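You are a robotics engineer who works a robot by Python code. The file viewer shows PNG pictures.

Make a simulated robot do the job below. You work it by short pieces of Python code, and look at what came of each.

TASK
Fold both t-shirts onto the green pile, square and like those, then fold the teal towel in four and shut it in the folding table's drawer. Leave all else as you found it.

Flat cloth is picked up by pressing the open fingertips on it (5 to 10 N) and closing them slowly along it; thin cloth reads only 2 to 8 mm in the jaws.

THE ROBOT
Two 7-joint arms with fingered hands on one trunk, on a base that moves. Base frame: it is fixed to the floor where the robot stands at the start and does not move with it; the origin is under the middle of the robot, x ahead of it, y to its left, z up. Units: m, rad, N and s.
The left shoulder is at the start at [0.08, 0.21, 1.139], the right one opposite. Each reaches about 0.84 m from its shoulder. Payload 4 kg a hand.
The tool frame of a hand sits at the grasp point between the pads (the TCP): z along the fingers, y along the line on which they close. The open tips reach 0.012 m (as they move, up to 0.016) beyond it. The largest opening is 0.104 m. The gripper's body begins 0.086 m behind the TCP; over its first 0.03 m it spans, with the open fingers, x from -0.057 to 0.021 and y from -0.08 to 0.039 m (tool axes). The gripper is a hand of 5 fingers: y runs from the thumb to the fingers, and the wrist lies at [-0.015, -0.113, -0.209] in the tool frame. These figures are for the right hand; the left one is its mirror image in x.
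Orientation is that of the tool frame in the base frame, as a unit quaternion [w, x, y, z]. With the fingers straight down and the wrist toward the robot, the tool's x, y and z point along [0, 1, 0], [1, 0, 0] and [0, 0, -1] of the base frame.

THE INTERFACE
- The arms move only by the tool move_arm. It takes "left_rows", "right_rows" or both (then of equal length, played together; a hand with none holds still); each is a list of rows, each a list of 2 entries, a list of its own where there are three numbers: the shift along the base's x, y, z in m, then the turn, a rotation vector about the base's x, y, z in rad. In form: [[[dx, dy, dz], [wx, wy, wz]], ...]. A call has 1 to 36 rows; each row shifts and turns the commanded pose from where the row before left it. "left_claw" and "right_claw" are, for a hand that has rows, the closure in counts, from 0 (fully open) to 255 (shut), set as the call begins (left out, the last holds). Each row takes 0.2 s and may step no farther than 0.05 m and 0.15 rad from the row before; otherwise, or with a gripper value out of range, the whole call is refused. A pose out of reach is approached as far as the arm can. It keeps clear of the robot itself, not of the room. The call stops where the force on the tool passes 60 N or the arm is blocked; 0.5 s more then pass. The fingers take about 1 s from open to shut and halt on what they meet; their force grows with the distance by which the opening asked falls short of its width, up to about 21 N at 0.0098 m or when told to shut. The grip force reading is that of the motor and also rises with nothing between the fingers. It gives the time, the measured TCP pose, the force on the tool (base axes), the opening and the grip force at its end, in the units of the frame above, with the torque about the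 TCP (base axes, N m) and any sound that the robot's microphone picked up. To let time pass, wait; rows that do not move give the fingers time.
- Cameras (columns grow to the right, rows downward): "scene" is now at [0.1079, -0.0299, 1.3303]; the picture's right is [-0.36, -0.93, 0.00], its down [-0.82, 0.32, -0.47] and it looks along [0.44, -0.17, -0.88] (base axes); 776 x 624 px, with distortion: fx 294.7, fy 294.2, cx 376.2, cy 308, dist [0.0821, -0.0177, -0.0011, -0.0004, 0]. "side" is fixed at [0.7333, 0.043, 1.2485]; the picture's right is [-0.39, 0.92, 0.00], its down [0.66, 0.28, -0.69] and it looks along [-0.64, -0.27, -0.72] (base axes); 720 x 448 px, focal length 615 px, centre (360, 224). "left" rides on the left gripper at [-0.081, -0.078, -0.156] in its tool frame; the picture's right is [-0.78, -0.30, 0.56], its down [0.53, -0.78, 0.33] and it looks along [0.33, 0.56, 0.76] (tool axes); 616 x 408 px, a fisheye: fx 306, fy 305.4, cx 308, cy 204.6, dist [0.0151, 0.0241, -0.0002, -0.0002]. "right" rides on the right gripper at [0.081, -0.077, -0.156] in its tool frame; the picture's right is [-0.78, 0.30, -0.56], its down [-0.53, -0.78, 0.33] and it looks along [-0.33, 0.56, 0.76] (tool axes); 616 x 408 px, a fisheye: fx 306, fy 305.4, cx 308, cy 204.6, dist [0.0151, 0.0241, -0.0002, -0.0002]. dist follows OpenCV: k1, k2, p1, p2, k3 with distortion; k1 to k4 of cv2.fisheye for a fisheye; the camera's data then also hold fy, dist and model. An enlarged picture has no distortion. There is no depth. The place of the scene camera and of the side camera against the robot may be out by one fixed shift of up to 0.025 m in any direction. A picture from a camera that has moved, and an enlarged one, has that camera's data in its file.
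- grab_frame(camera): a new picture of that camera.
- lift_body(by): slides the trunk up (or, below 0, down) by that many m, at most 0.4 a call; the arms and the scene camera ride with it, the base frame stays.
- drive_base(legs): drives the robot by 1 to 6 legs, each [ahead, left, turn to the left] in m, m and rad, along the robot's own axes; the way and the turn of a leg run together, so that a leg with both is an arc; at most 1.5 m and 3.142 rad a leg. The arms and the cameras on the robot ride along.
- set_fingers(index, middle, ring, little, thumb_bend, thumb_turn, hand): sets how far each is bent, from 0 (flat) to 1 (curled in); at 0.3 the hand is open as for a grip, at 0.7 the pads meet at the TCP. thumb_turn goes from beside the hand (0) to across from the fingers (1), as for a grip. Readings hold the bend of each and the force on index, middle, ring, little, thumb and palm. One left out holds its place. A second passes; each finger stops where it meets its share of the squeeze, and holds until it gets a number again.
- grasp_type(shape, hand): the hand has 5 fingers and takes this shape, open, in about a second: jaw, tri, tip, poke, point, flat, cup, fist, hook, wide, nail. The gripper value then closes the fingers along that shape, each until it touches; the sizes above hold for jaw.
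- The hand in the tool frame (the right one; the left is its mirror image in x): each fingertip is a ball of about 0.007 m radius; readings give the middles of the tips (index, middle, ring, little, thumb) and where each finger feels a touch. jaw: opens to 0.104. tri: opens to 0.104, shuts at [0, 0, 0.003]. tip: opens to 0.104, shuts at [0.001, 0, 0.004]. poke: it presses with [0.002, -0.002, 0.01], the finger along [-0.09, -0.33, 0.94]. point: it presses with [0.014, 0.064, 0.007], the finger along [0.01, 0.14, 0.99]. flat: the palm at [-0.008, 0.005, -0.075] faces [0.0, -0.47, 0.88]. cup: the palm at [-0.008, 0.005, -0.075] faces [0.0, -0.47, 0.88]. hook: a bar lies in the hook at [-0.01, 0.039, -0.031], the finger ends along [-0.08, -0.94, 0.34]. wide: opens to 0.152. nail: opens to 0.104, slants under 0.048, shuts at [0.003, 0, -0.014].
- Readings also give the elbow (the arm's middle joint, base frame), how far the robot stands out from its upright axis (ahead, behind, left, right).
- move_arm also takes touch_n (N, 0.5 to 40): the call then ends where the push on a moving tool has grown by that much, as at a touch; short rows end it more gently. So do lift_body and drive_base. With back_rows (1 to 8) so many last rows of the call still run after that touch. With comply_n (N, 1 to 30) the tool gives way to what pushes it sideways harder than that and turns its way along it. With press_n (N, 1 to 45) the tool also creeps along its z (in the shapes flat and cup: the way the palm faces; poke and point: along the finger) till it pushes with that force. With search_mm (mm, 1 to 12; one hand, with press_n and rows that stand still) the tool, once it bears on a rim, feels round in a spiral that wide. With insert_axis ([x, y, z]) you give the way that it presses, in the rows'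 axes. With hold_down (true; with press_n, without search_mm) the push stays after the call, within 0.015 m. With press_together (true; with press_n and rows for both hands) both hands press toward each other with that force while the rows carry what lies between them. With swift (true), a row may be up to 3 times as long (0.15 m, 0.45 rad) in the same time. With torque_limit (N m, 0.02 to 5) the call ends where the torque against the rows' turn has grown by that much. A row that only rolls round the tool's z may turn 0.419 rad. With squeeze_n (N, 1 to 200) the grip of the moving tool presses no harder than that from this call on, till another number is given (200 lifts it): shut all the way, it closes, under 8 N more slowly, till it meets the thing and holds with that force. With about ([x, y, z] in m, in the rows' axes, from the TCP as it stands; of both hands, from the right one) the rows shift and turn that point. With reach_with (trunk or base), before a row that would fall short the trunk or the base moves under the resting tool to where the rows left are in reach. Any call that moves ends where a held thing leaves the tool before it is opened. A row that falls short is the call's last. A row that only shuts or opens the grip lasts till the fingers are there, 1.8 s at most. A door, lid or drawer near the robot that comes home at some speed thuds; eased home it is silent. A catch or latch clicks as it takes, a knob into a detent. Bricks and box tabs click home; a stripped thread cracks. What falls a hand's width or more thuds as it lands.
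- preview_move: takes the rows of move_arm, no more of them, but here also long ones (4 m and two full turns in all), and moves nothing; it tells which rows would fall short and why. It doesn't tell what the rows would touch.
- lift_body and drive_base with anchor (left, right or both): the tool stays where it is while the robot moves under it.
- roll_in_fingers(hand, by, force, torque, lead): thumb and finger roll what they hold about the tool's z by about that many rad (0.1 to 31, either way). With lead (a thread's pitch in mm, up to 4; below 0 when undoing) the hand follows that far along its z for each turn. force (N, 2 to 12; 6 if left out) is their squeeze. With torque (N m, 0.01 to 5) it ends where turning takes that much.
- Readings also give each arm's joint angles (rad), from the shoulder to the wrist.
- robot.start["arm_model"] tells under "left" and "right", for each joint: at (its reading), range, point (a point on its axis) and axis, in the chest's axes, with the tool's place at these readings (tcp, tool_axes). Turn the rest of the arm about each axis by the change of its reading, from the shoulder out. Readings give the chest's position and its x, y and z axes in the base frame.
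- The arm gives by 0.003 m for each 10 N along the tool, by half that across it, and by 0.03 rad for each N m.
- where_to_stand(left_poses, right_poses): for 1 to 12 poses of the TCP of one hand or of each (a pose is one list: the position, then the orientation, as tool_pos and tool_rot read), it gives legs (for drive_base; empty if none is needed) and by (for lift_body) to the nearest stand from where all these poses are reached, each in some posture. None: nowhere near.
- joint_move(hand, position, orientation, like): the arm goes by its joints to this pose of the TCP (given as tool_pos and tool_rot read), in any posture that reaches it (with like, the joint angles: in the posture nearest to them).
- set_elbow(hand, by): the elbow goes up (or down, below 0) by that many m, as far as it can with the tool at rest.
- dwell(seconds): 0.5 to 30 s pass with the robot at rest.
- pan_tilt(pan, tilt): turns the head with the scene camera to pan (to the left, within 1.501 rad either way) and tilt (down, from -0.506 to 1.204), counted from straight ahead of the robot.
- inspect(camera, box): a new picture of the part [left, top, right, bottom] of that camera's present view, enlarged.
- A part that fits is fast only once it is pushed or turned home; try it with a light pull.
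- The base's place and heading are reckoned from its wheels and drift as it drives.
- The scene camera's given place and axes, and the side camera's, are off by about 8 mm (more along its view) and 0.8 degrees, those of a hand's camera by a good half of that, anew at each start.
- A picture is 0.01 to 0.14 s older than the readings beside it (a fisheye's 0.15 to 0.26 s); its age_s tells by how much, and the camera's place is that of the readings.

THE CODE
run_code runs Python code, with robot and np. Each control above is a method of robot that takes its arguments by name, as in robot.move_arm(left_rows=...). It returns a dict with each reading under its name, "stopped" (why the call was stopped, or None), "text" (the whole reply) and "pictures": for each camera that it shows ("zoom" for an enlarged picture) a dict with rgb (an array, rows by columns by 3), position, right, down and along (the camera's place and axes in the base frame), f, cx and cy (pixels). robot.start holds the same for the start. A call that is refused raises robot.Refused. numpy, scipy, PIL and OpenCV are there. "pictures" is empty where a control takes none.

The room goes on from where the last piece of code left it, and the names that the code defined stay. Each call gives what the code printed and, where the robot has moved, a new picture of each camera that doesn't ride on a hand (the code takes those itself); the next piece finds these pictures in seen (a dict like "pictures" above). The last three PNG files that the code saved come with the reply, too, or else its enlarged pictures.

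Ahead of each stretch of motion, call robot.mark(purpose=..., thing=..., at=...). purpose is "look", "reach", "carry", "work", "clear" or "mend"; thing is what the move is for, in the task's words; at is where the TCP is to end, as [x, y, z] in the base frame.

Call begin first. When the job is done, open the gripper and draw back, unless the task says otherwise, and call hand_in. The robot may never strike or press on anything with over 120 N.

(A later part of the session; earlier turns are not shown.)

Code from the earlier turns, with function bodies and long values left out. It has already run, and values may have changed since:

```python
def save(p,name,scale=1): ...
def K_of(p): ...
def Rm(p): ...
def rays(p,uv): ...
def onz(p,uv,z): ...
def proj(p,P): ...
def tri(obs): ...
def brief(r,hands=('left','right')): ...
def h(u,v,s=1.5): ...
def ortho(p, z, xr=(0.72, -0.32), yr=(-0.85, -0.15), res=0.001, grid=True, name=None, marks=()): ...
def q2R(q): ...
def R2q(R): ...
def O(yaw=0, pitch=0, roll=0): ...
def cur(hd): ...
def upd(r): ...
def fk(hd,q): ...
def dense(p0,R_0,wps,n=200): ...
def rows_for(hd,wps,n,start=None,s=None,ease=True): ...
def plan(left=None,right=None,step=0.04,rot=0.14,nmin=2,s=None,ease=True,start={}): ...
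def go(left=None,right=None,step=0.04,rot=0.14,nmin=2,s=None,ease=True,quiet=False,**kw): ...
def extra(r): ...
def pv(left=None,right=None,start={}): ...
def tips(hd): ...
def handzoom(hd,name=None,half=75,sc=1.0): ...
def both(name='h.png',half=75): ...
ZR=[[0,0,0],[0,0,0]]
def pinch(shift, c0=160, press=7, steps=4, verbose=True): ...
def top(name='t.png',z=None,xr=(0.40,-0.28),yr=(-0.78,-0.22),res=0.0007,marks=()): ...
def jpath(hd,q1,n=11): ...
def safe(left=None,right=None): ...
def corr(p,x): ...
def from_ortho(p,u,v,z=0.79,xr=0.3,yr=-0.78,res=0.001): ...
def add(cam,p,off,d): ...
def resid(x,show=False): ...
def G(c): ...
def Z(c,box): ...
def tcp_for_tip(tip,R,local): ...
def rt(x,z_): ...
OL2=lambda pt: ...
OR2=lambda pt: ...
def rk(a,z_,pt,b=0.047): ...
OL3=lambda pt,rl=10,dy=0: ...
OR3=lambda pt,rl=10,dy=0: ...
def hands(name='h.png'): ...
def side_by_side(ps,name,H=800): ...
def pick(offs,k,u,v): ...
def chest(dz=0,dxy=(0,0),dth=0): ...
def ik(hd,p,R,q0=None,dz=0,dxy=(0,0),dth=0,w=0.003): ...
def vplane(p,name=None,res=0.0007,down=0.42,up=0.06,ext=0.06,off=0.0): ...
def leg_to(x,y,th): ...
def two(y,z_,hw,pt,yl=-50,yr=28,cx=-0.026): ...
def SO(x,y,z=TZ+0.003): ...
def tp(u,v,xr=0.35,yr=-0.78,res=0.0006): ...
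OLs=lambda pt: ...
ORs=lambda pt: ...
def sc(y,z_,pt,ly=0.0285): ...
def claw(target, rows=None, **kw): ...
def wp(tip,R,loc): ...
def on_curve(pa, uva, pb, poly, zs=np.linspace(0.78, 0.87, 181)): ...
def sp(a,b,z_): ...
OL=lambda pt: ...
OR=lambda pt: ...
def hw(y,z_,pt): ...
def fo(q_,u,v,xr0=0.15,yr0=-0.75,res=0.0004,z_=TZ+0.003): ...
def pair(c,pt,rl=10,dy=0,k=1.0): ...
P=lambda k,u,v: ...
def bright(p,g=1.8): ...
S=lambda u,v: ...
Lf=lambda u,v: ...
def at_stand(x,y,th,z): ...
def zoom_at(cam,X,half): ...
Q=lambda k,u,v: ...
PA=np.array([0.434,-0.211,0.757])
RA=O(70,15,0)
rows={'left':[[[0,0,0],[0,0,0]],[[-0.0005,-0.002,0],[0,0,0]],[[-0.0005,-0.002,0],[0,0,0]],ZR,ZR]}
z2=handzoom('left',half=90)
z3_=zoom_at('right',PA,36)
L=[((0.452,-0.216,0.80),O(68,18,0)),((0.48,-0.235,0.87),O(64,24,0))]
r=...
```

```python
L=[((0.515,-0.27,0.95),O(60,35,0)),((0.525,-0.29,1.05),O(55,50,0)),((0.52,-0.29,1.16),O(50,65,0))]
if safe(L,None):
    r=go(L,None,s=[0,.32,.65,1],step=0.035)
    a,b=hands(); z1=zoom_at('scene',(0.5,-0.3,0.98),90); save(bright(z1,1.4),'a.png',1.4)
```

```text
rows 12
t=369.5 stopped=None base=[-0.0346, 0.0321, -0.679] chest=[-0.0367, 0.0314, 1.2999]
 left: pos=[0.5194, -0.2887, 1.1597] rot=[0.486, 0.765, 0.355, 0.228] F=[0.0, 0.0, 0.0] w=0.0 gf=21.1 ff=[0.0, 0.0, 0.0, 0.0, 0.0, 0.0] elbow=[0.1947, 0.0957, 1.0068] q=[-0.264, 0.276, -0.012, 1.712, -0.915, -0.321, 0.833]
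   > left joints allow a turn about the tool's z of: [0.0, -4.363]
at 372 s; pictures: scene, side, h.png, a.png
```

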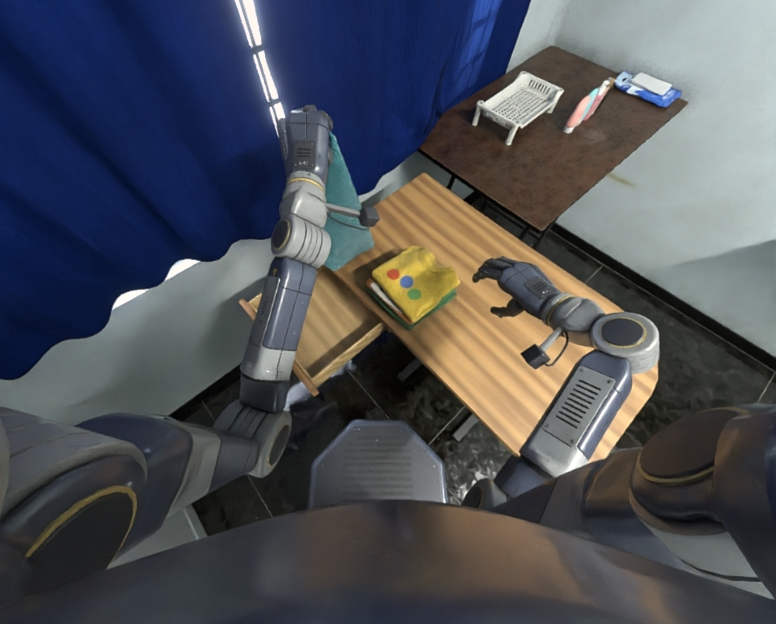

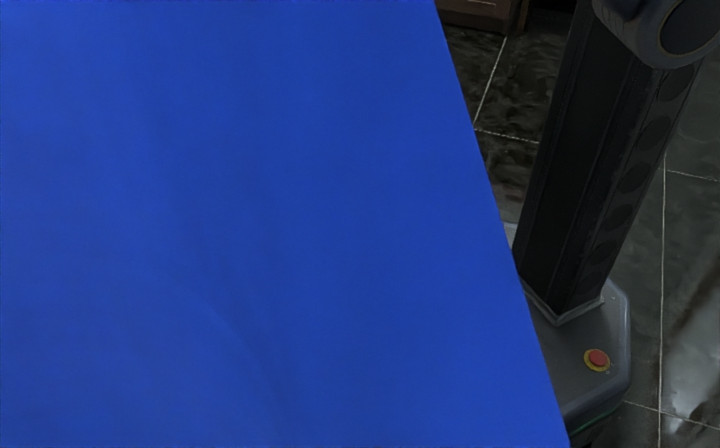

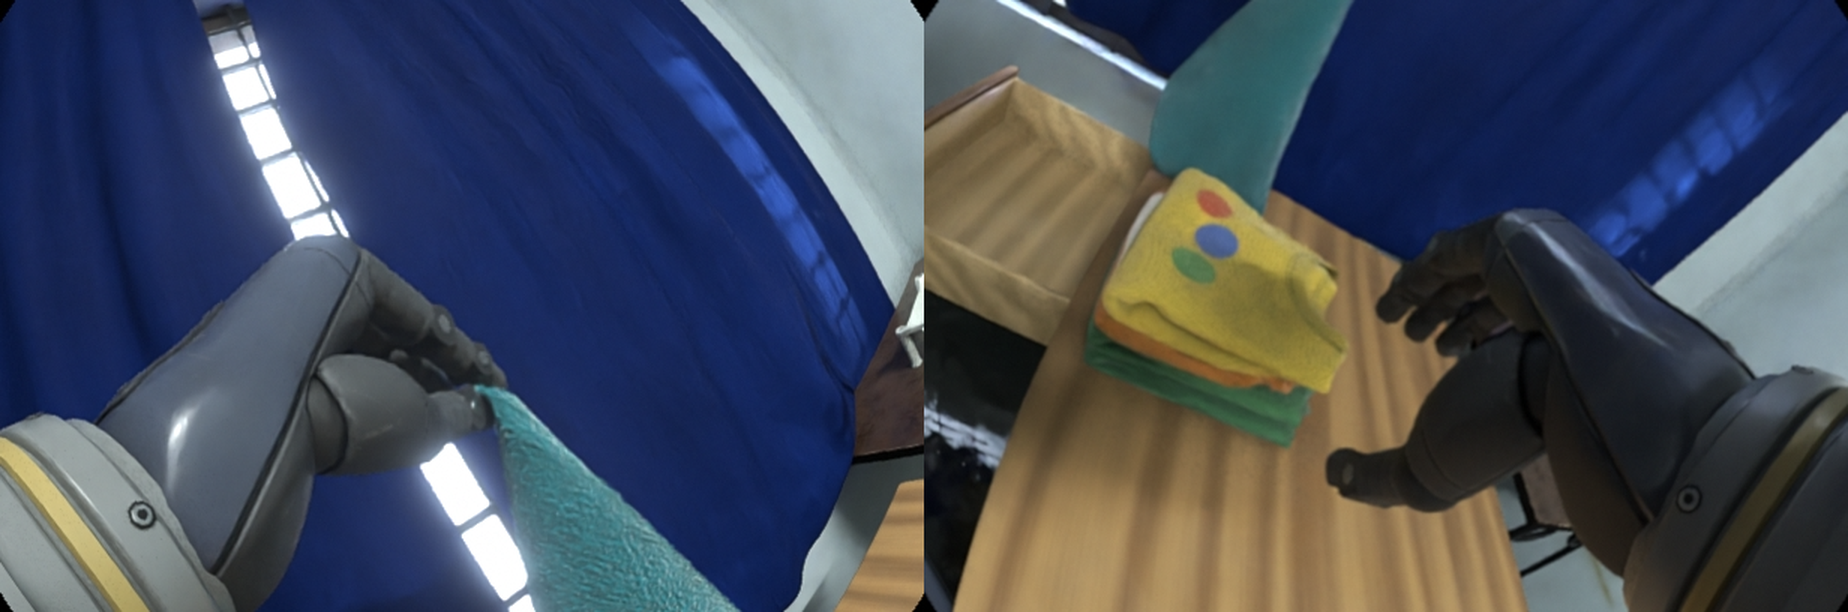

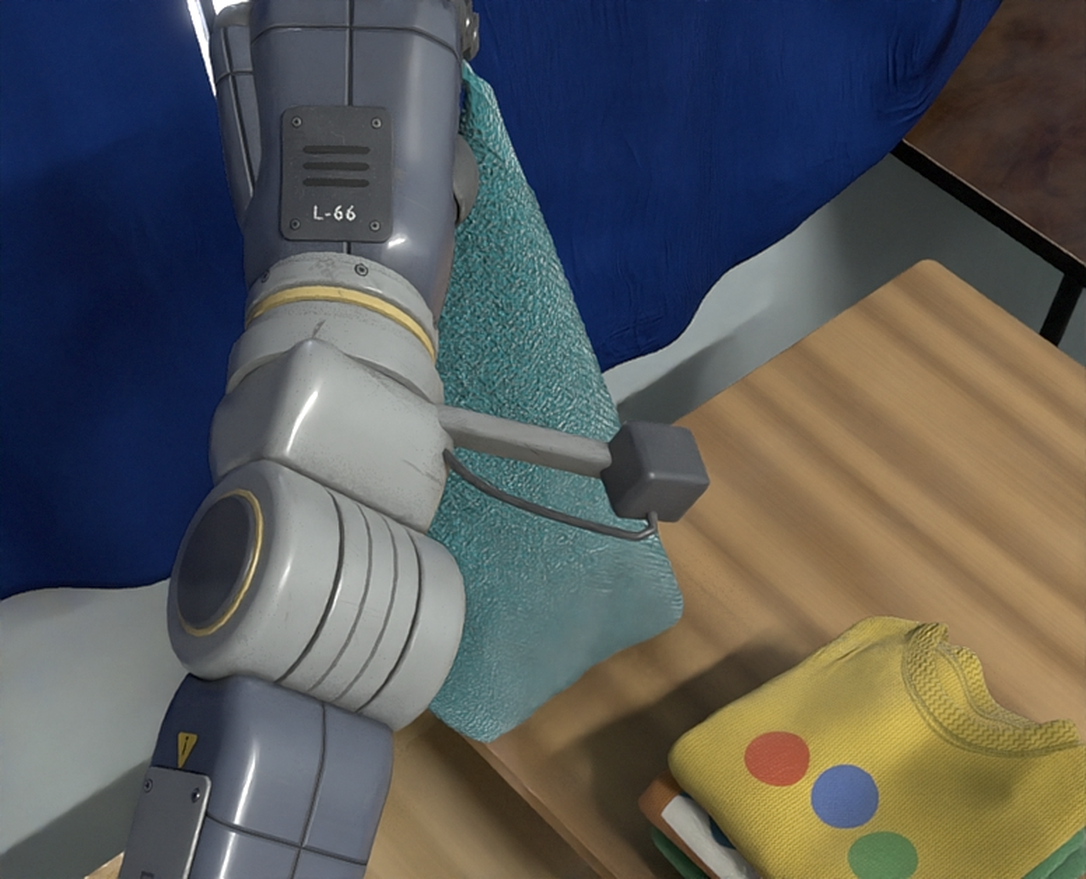

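```python
r=upd(robot.lift_body(by=0.155)); brief(r)
a,b=hands(); z1=zoom_at('scene',(0.5,-0.3,1.02),90); save(bright(z1,1.4),'a.png',1.2)
```

```text
t=376.2 stopped=None base=[-0.0346, 0.0321, -0.679] chest=[-0.037, 0.0302, 1.455]
 left: pos=[0.5205, -0.2881, 1.3132] rot=[0.485, 0.765, 0.356, 0.229] F=[0.0, 1.0, -0.3] w=0.0 gf=20.9 ff=[0.0, 0.0, 0.0, 0.0, 0.0, 0.1] elbow=[0.1919, 0.0937, 1.1632] q=[-0.272, 0.278, -0.002, 1.71, -0.913, -0.319, 0.829]
 right: pos=[0.1452, -0.4011, 1.1191] rot=[0.164, 0.746, 0.63, 0.138] F=[0.5, -1.5, 0.5] w=0.0593 gf=0.0 ff=[0.0, 0.1, 0.0, 0.0, 0.0, 0.0] elbow=[-0.1138, -0.1045, 1.1631] q=[0.878, -0.188, -0.246, 2.021, 0.925, -1.356, -1.133]
at 378 s; pictures: scene, side, h.png, a.png
```

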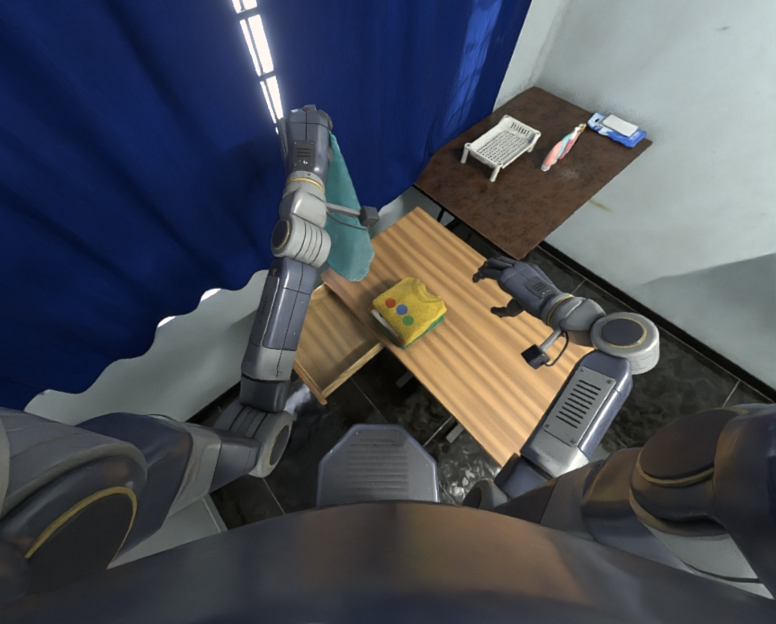

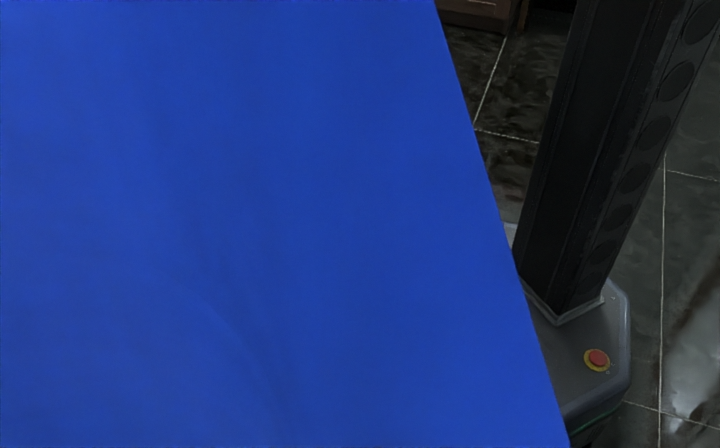

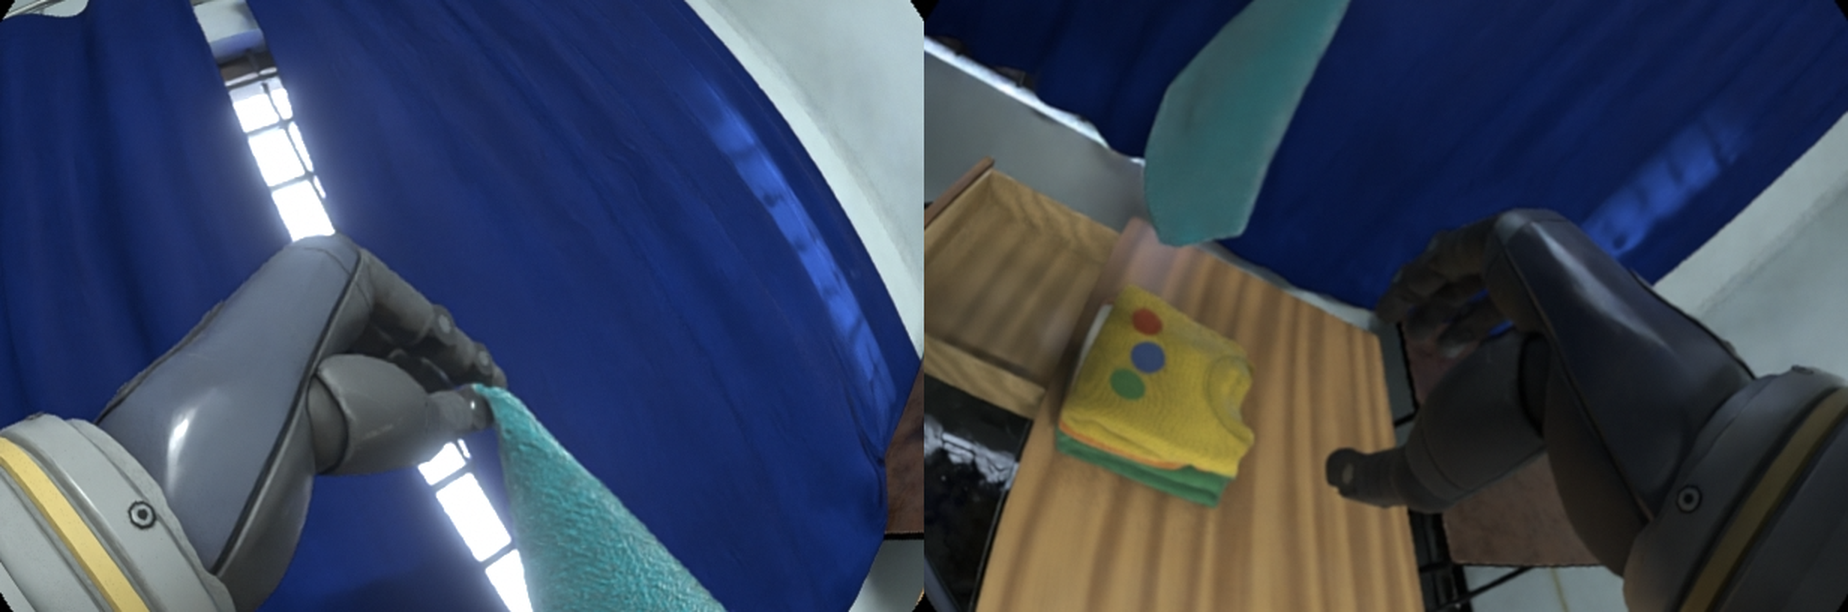

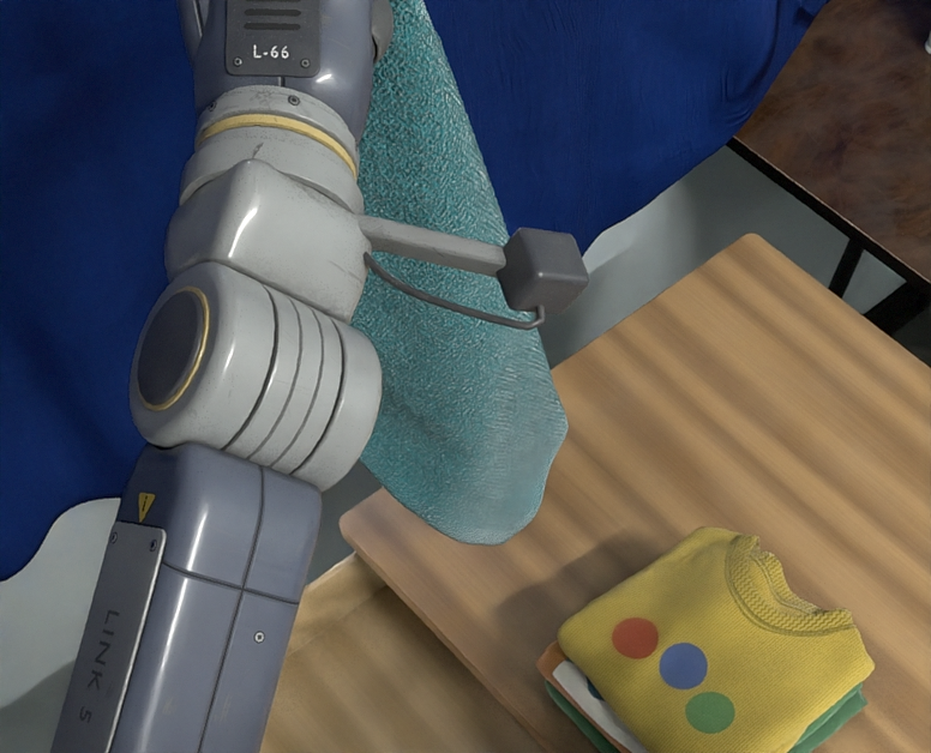

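```python
zr_=Z('right',[120,0,300,180]); save(bright(zr_,1.4),'b.png',1.4)
for n_,o in dict(low=[(z1,h(490,543,1.2)),(b,h(246,246))],right=[(z1,h(566,430,1.2)),(b,h(320,232))]).items():
    X,e=tri(o); print(n_,X.round(3),np.round(e,4))
```

```text
low [ 0.479 -0.299  0.864] [0.0112 0.0112]
right [ 0.478 -0.37   0.937] [0.0073 0.0073]
at 378 s; pictures: b.png
```

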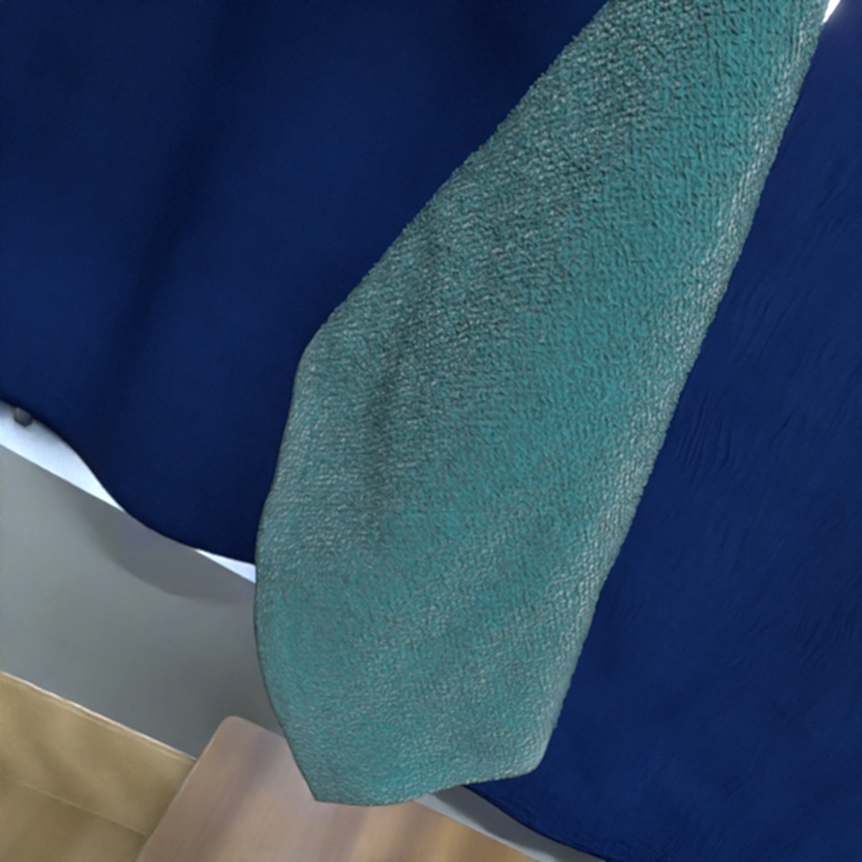

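```python
robot.mark(purpose='carry',thing='teal towel',at=[0.06,-0.48,1.39])
L=[((0.48,-0.26,1.375),O(20,68,0)),((0.375,-0.19,1.395),O(-34,70,0))]
if safe(L,None):
    r=go(L,None,s=[0,.4,1],step=0.035,rot=0.13)
    if not r['stopped']:
        z1=zoom_at('scene',(0.375,-0.19,1.1),110); save(bright(z1,1.4),'a.png',1.2); hands()
```

```text
rows 16
t=382.9 stopped=None base=[-0.0346, 0.0321, -0.679] chest=[-0.0354, 0.03, 1.4547]
 left: pos=[0.3741, -0.1906, 1.3969] rot=[0.549, 0.783, -0.24, -0.17] F=[0.0, -0.1, -0.4] w=0.0 gf=21.0 ff=[0.0, 0.0, 0.0, 0.1, 0.0, 0.0] elbow=[0.4307, 0.254, 1.5] q=[0.988, 1.693, -2.047, 1.553, 0.709, 1.225, 0.911]
   > left joints allow a turn about the tool's z of: [1.571, -0.349]
at 385 s; pictures: scene, side, a.png, h.png
```

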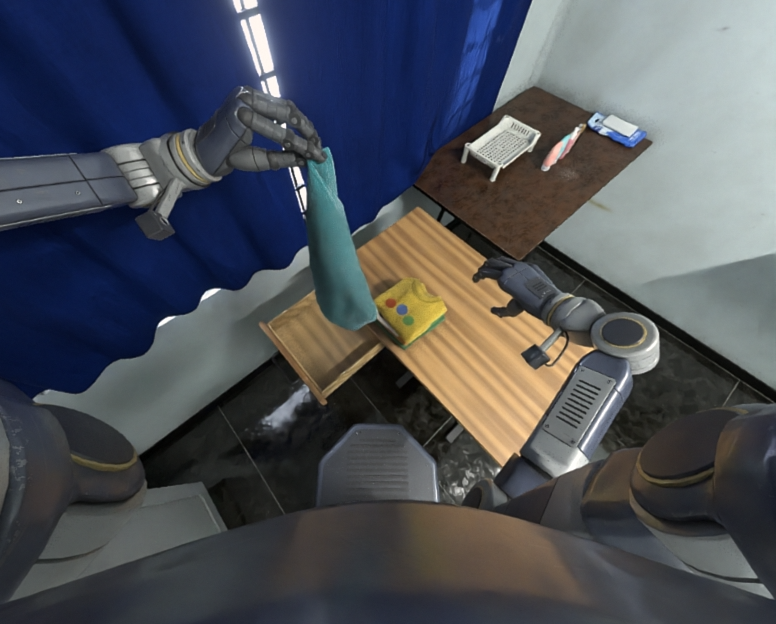

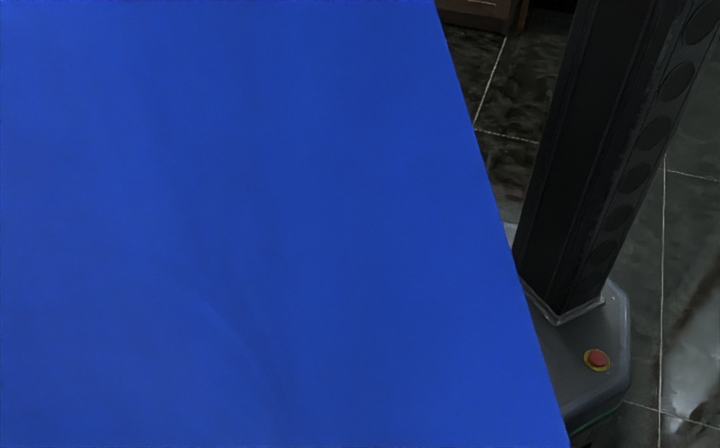

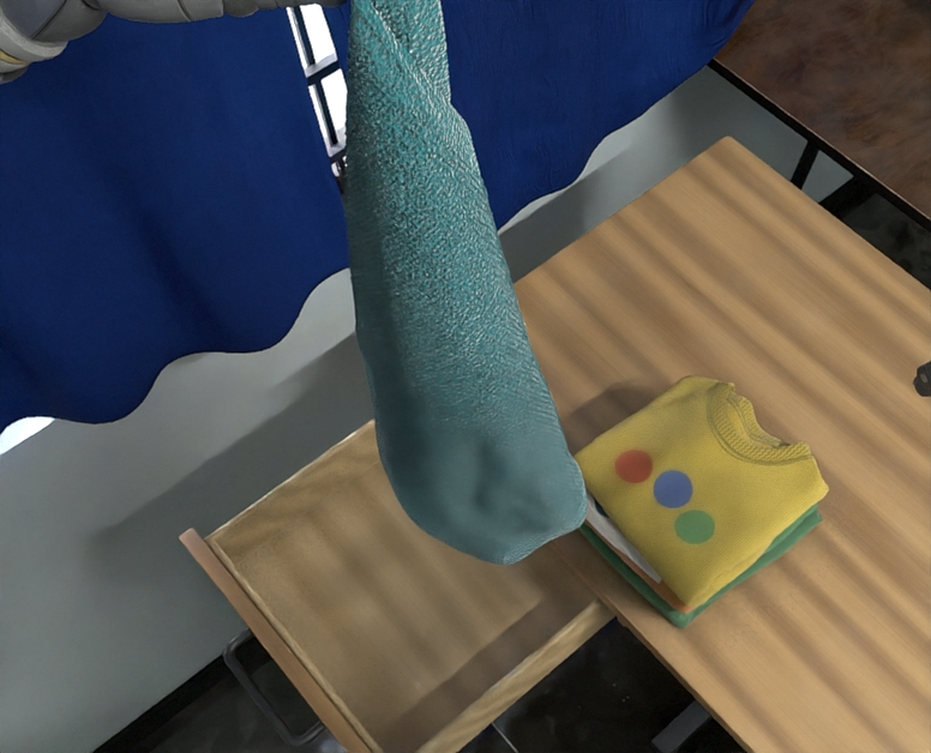

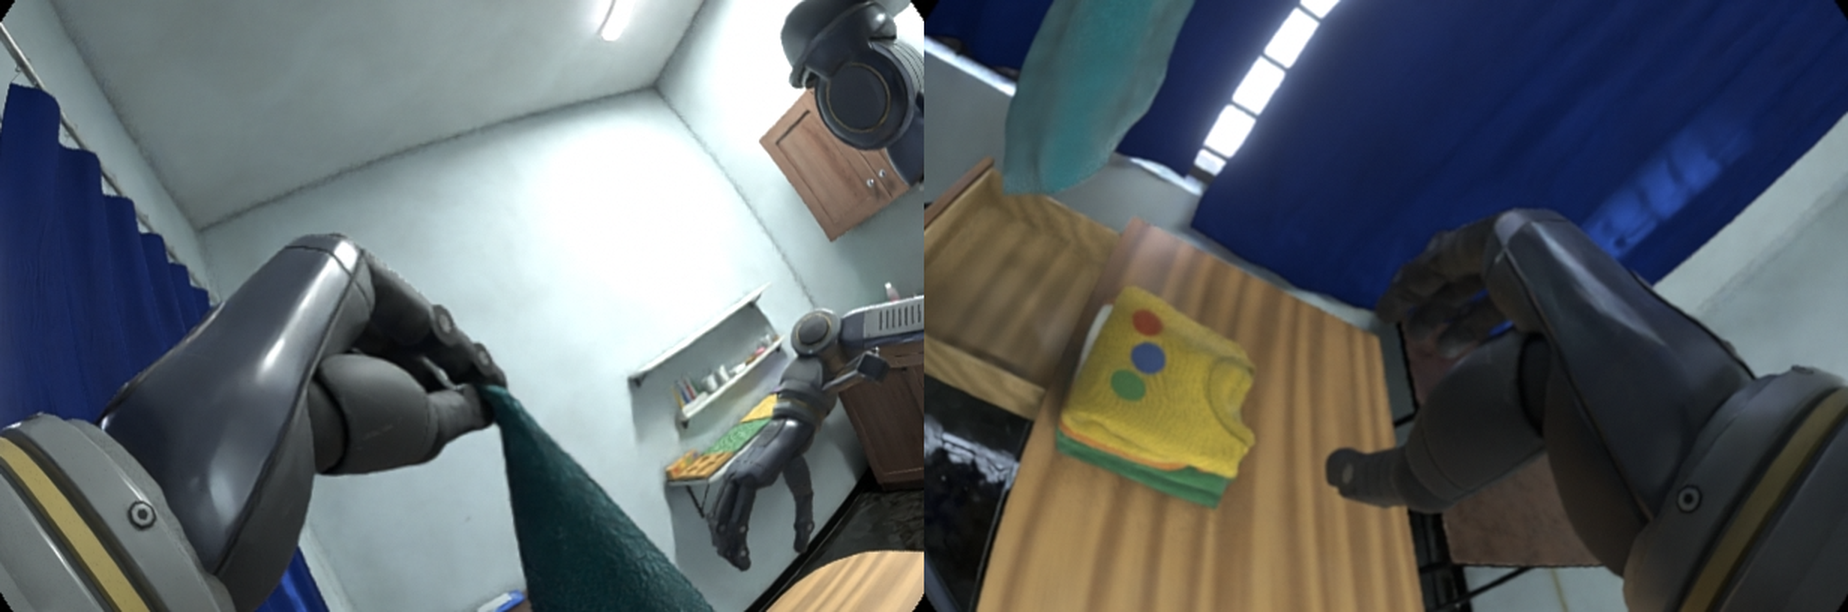

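```python
zr0=Z('right',[20,0,220,150]); zs0=z1
lg=leg_to(-0.02,-0.03,-1.56); print(lg)
r=upd(robot.drive_base(legs=[lg])); brief(r); extra(r)
p,_=cur('left')
z1=zoom_at('scene',(p[0],p[1],1.1),110); zr_=Z('right',[20,0,220,150])
o2=side_by_side([bright(z1,1.4),bright(zr_,1.4)],'a.png',800)
```

```text
[0.06430993709338043, -0.014406962535864916, -0.881]
t=388.1 stopped=None base=[-0.0204, -0.0287, -1.585] chest=[-0.0233, -0.0338, 1.4556]
 left: pos=[0.0562, -0.4927, 1.3973] rot=[0.42, 0.6, -0.557, -0.392] F=[0.1, -0.4, 0.0] w=0.0 gf=21.0 ff=[0.1, 0.0, 0.0, 0.0, 0.0, 0.0] elbow=[0.4371, -0.265, 1.4993] q=[0.986, 1.693, -2.046, 1.553, 0.709, 1.223, 0.911]
 right: pos=[-0.2502, -0.4425, 1.1208] rot=[0.206, 0.947, 0.242, 0.052] F=[-0.4, -0.2, -0.6] w=0.0593 gf=0.1 ff=[0.1, 0.1, 0.1, 0.0, 0.0, 0.0] elbow=[-0.1798, -0.0594, 1.1651] q=[0.878, -0.188, -0.246, 2.025, 0.925, -1.358, -1.131]
at 390 s; pictures: scene, side, a.png
```

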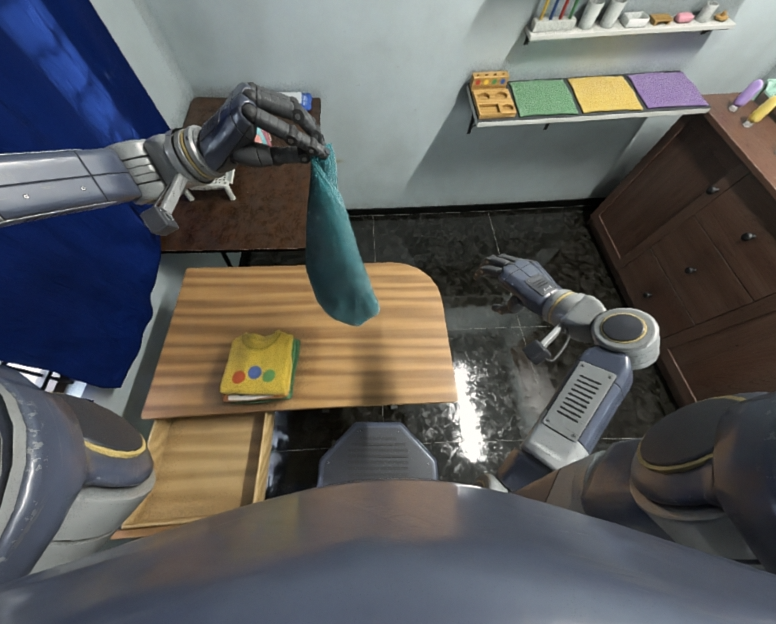

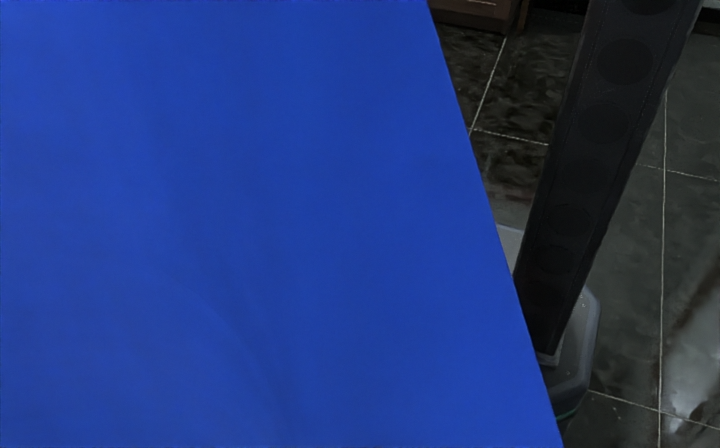

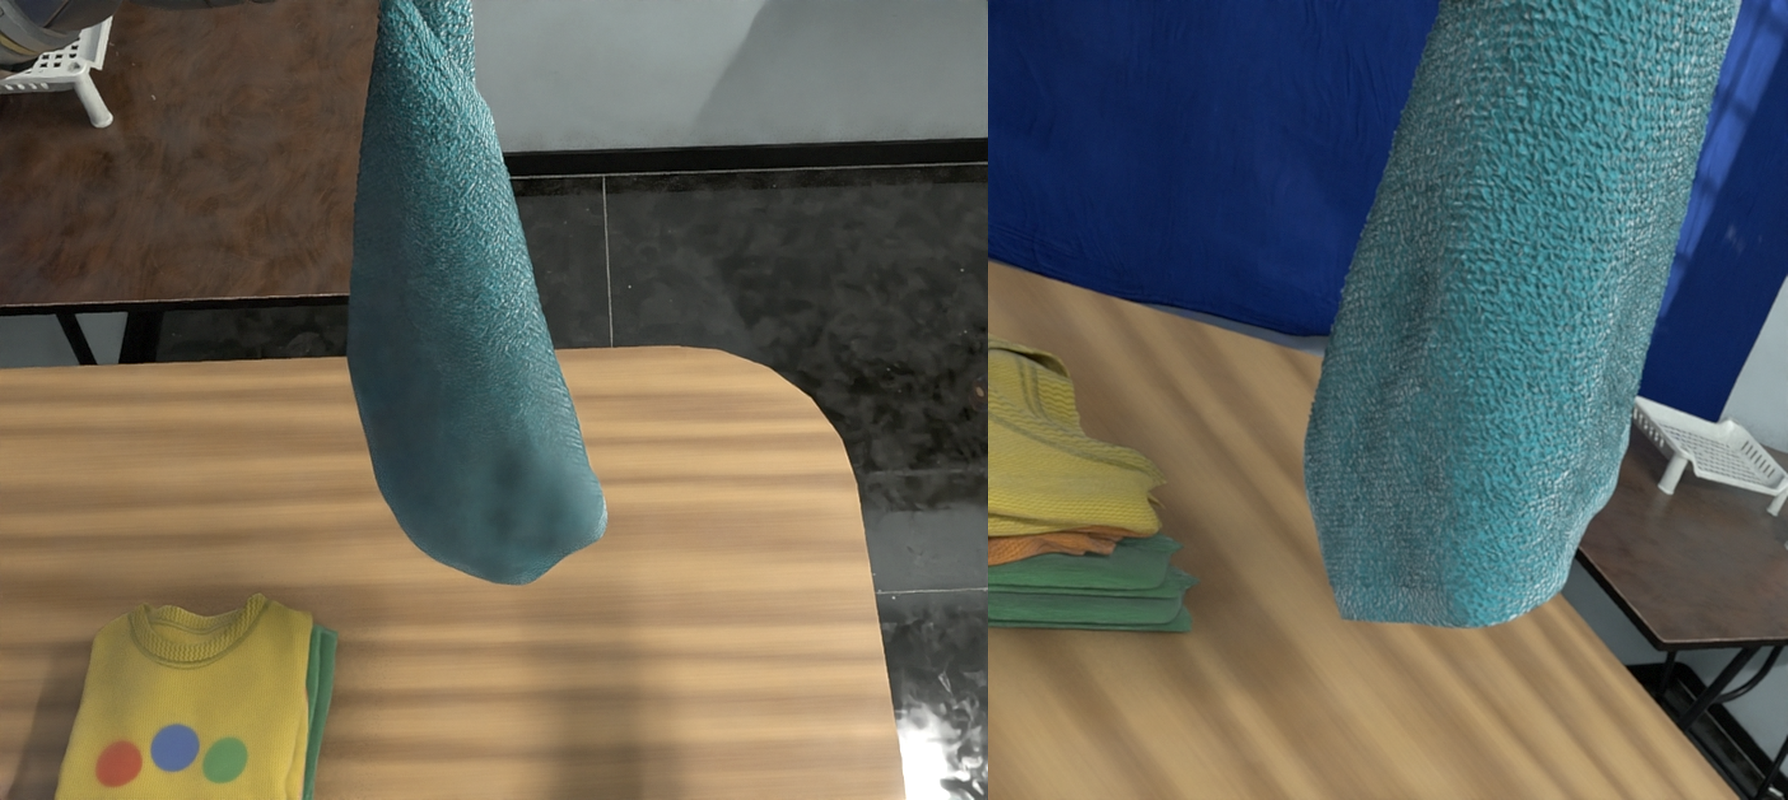

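```python
p,R_=cur('left')
for yaw,pt,z_ in ((-150,0,1.30),(-150,-20,1.29),(-175,-20,1.29),(-195,-28,1.28)):
    L=[((0.06,-0.48,1.34),O(-105,35,0)),((0.06,-0.46,1.31),O(-125,8,0)),((0.06,-0.45,z_),O(yaw,pt,0))]
    print(yaw,pt,safe(L,None))
    q0=None
    for p_,R_ in L:
        q0,e,el,wr=ik('left',p_,R_,q0=q0); print('   ',q0.round(2),round(e,4),el.round(2),wr.round(2))
```

```text
-150 0 True
    [ 0.71  2.   -2.21  1.36  0.38  1.34  1.15] 0.0 [ 0.37 -0.31  1.59] [ 0.26 -0.55  1.45]
    [ 0.51  2.13 -2.2   1.36 -0.03  1.36  1.24] 0.0 [ 0.32 -0.32  1.63] [ 0.17 -0.55  1.5 ]
    [ 0.35  2.13 -2.2   1.31 -0.23  1.52  1.05] 0.0 [ 0.28 -0.34  1.62] [ 0.1  -0.56  1.51]
-150 -20 True
    [ 0.71  2.   -2.21  1.36  0.38  1.34  1.15] 0.0 [ 0.37 -0.31  1.59] [ 0.26 -0.55  1.45]
    [ 0.51  2.13 -2.2   1.36 -0.03  1.36  1.24] 0.0 [ 0.32 -0.32  1.63] [ 0.17 -0.55  1.5 ]
    [ 0.43  2.13 -1.92  1.56 -0.67  1.32  1.39] 0.0001 [ 0.31 -0.34  1.62] [ 0.06 -0.49  1.53]
-175 -20 True
    [ 0.71  2.   -2.21  1.36  0.38  1.34  1.15] 0.0 [ 0.37 -0.31  1.59] [ 0.26 -0.55  1.45]
    [ 0.51  2.13 -2.2   1.36 -0.03  1.36  1.24] 0.0 [ 0.32 -0.32  1.63] [ 0.17 -0.55  1.5 ]
    [ 0.38  2.13 -1.93  1.54 -0.71  1.43  1.01] 0.0 [ 0.29 -0.34  1.62] [ 0.05 -0.49  1.53]
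-195 -28 True
    [ 0.71  2.   -2.21  1.36  0.38  1.34  1.15] 0.0 [ 0.37 -0.31  1.59] [ 0.26 -0.55  1.45]
    [ 0.51  2.13 -2.2   1.36 -0.03  1.36  1.24] 0.0 [ 0.32 -0.32  1.63] [ 0.17 -0.55  1.5 ]
    [ 0.43  2.13 -1.86  1.69 -0.9   1.36  0.81] 0.0001 [ 0.3  -0.34  1.62] [ 0.04 -0.45  1.52]
at 394 s; pictures: scene, side
```

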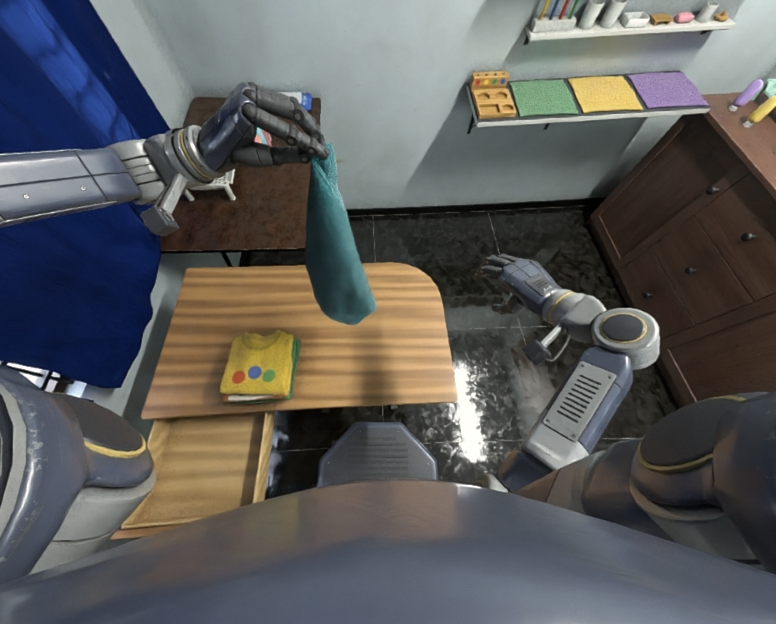

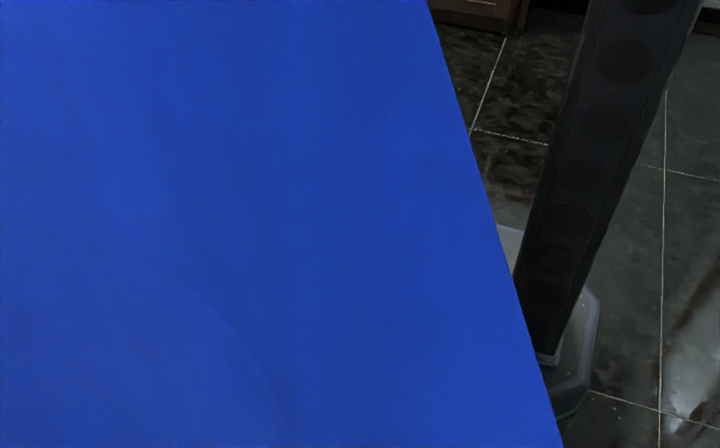

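```python
robot.mark(purpose='reach',thing='teal towel',at=[-0.03,-0.42,0.95])
L=[((0.06,-0.48,1.37),O(-110,40,0)),((0.06,-0.47,1.345),O(-140,12,0)),((0.06,-0.46,1.335),O(-178,-12,0))]
Rr=[((-0.22,-0.44,1.07),O(22,17,18)),((-0.18,-0.44,1.02),O(12,8,36)),((-0.14,-0.44,0.985),O(0,0,52))]
if safe(L,Rr):
    r=go(L,Rr,s=[0,.33,.66,1],step=0.035,rot=0.14,right_claw=130)
    r=upd(robot.dwell(seconds=1.5))
    z1=zoom_at('scene',(0.05,-0.46,1.05),100); b=G('right')
    o2=side_by_side([bright(z1,1.4),bright(b,1.4)],'a.png',720)
```

```text
rows 20
t=400.7 stopped=None base=[-0.0205, -0.0288, -1.585] chest=[-0.0238, -0.0345, 1.4559]
 left: pos=[0.0616, -0.4591, 1.3355] rot=[0.004, -0.017, 0.994, -0.104] F=[-0.1, -1.0, -1.4] w=0.0 gf=21.2 ff=[0.0, 0.0, 0.0, 0.1, 0.0, 0.1] elbow=[0.3029, -0.3672, 1.5632] q=[0.382, 1.936, -1.637, 1.335, -0.829, 1.829, 1.047]
 right: pos=[-0.1406, -0.4392, 0.9849] rot=[-0.001, 0.899, 0.0, 0.438] F=[0.4, 0.3, -0.3] w=0.0512 gf=0.0 ff=[0.1, 0.0, 0.0, 0.1, 0.0, 0.0] elbow=[-0.1905, -0.0585, 1.1653] q=[0.822, -0.164, -0.389, 1.454, 1.056, -1.155, -0.525]
   > left joints allow a turn about the tool's z of: [0.524, 0.0]
   > right joints allow a turn about the tool's z of: [3.316, -2.443]
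at 404 s; pictures: scene, side, a.png
```

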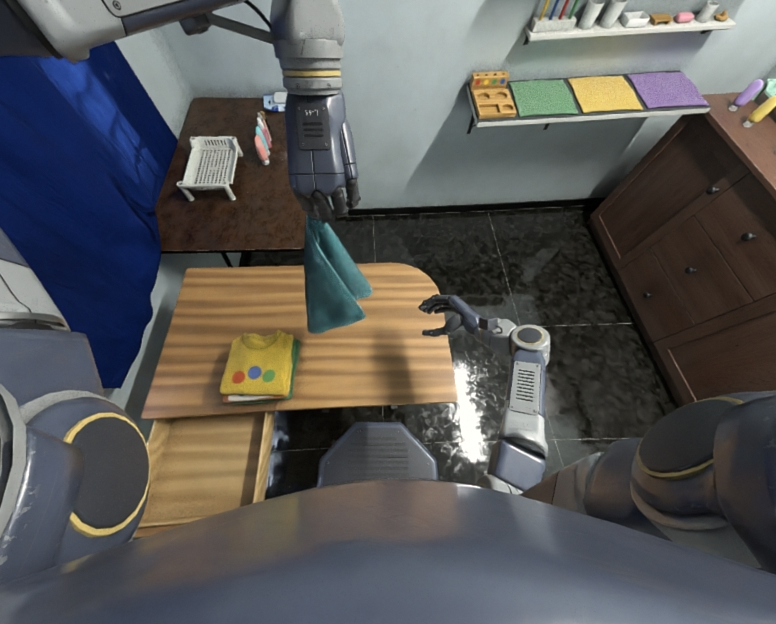

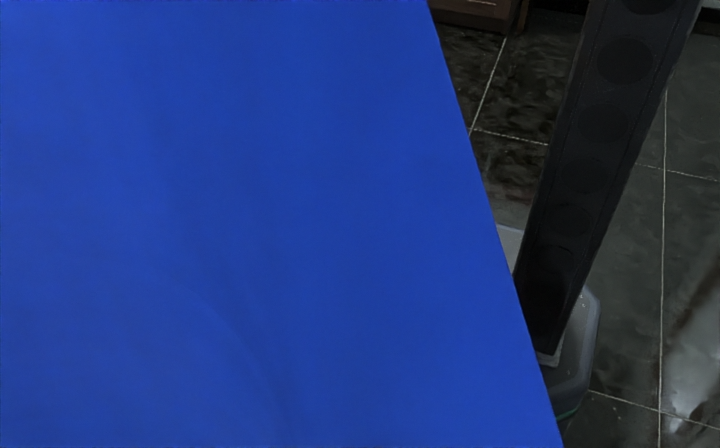

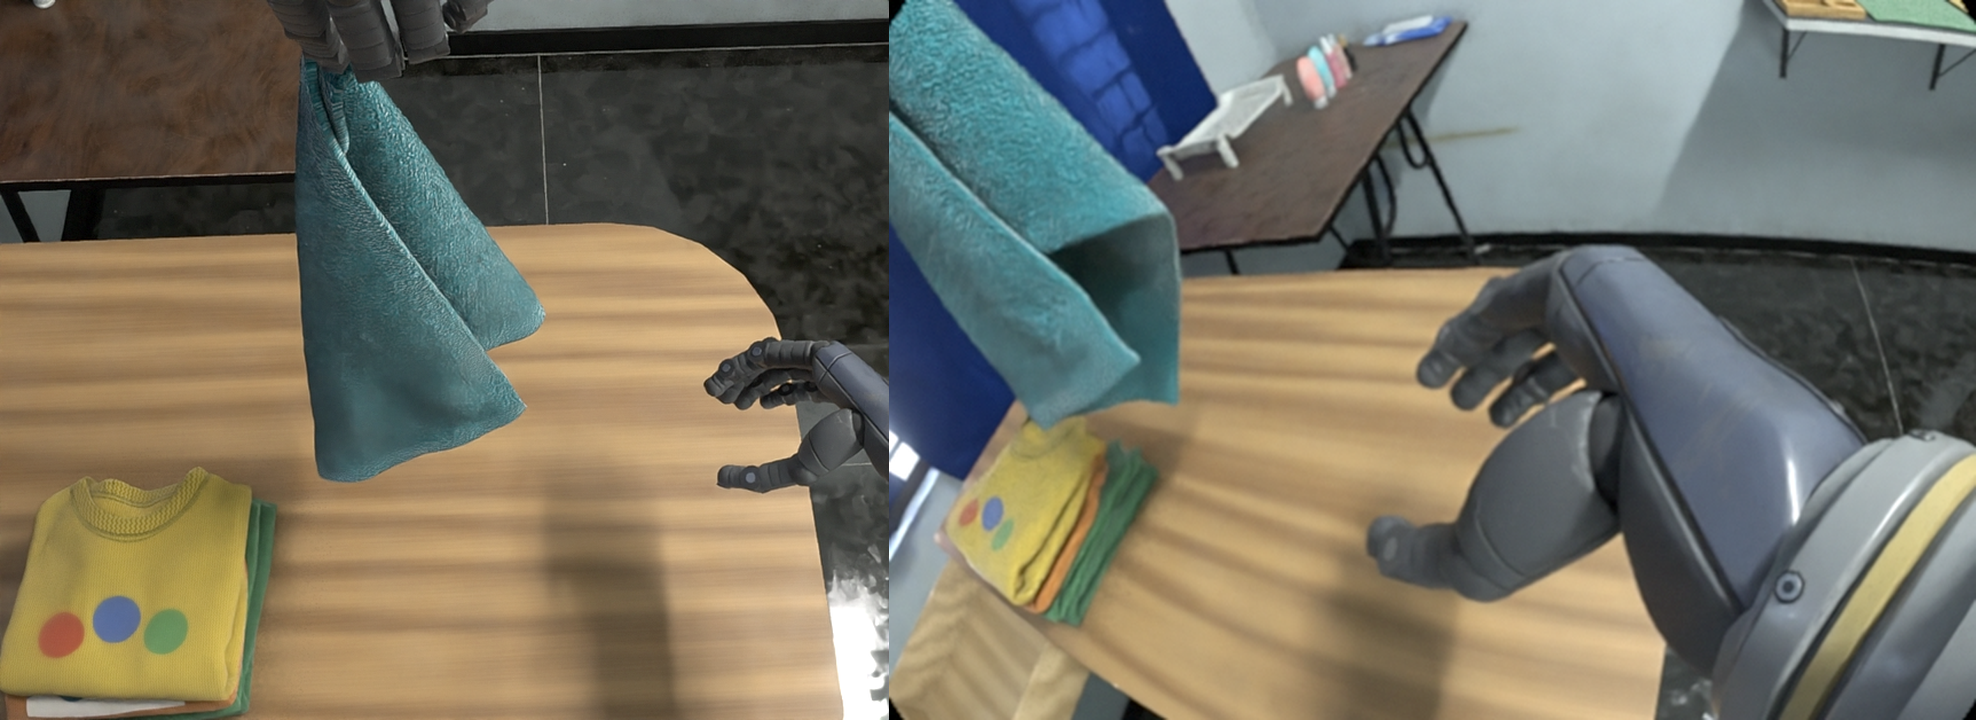

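```python
z1=zoom_at('scene',(0.03,-0.45,0.98),45); z3_=Z('right',[30,90,200,260])
o2=side_by_side([bright(z1,1.4),bright(z3_,1.4)],'a.png',800); print(o2)
z1b=zoom_at('scene',(0.03,-0.45,0.98),45); print(np.abs(z1['rgb'].astype(int)-z1b['rgb']).mean())
```

```text
[(0, 1.2738853503184713), (988, 1.2987012987012987)]
1.1477191268851095
at 405 s; pictures: a.png
```

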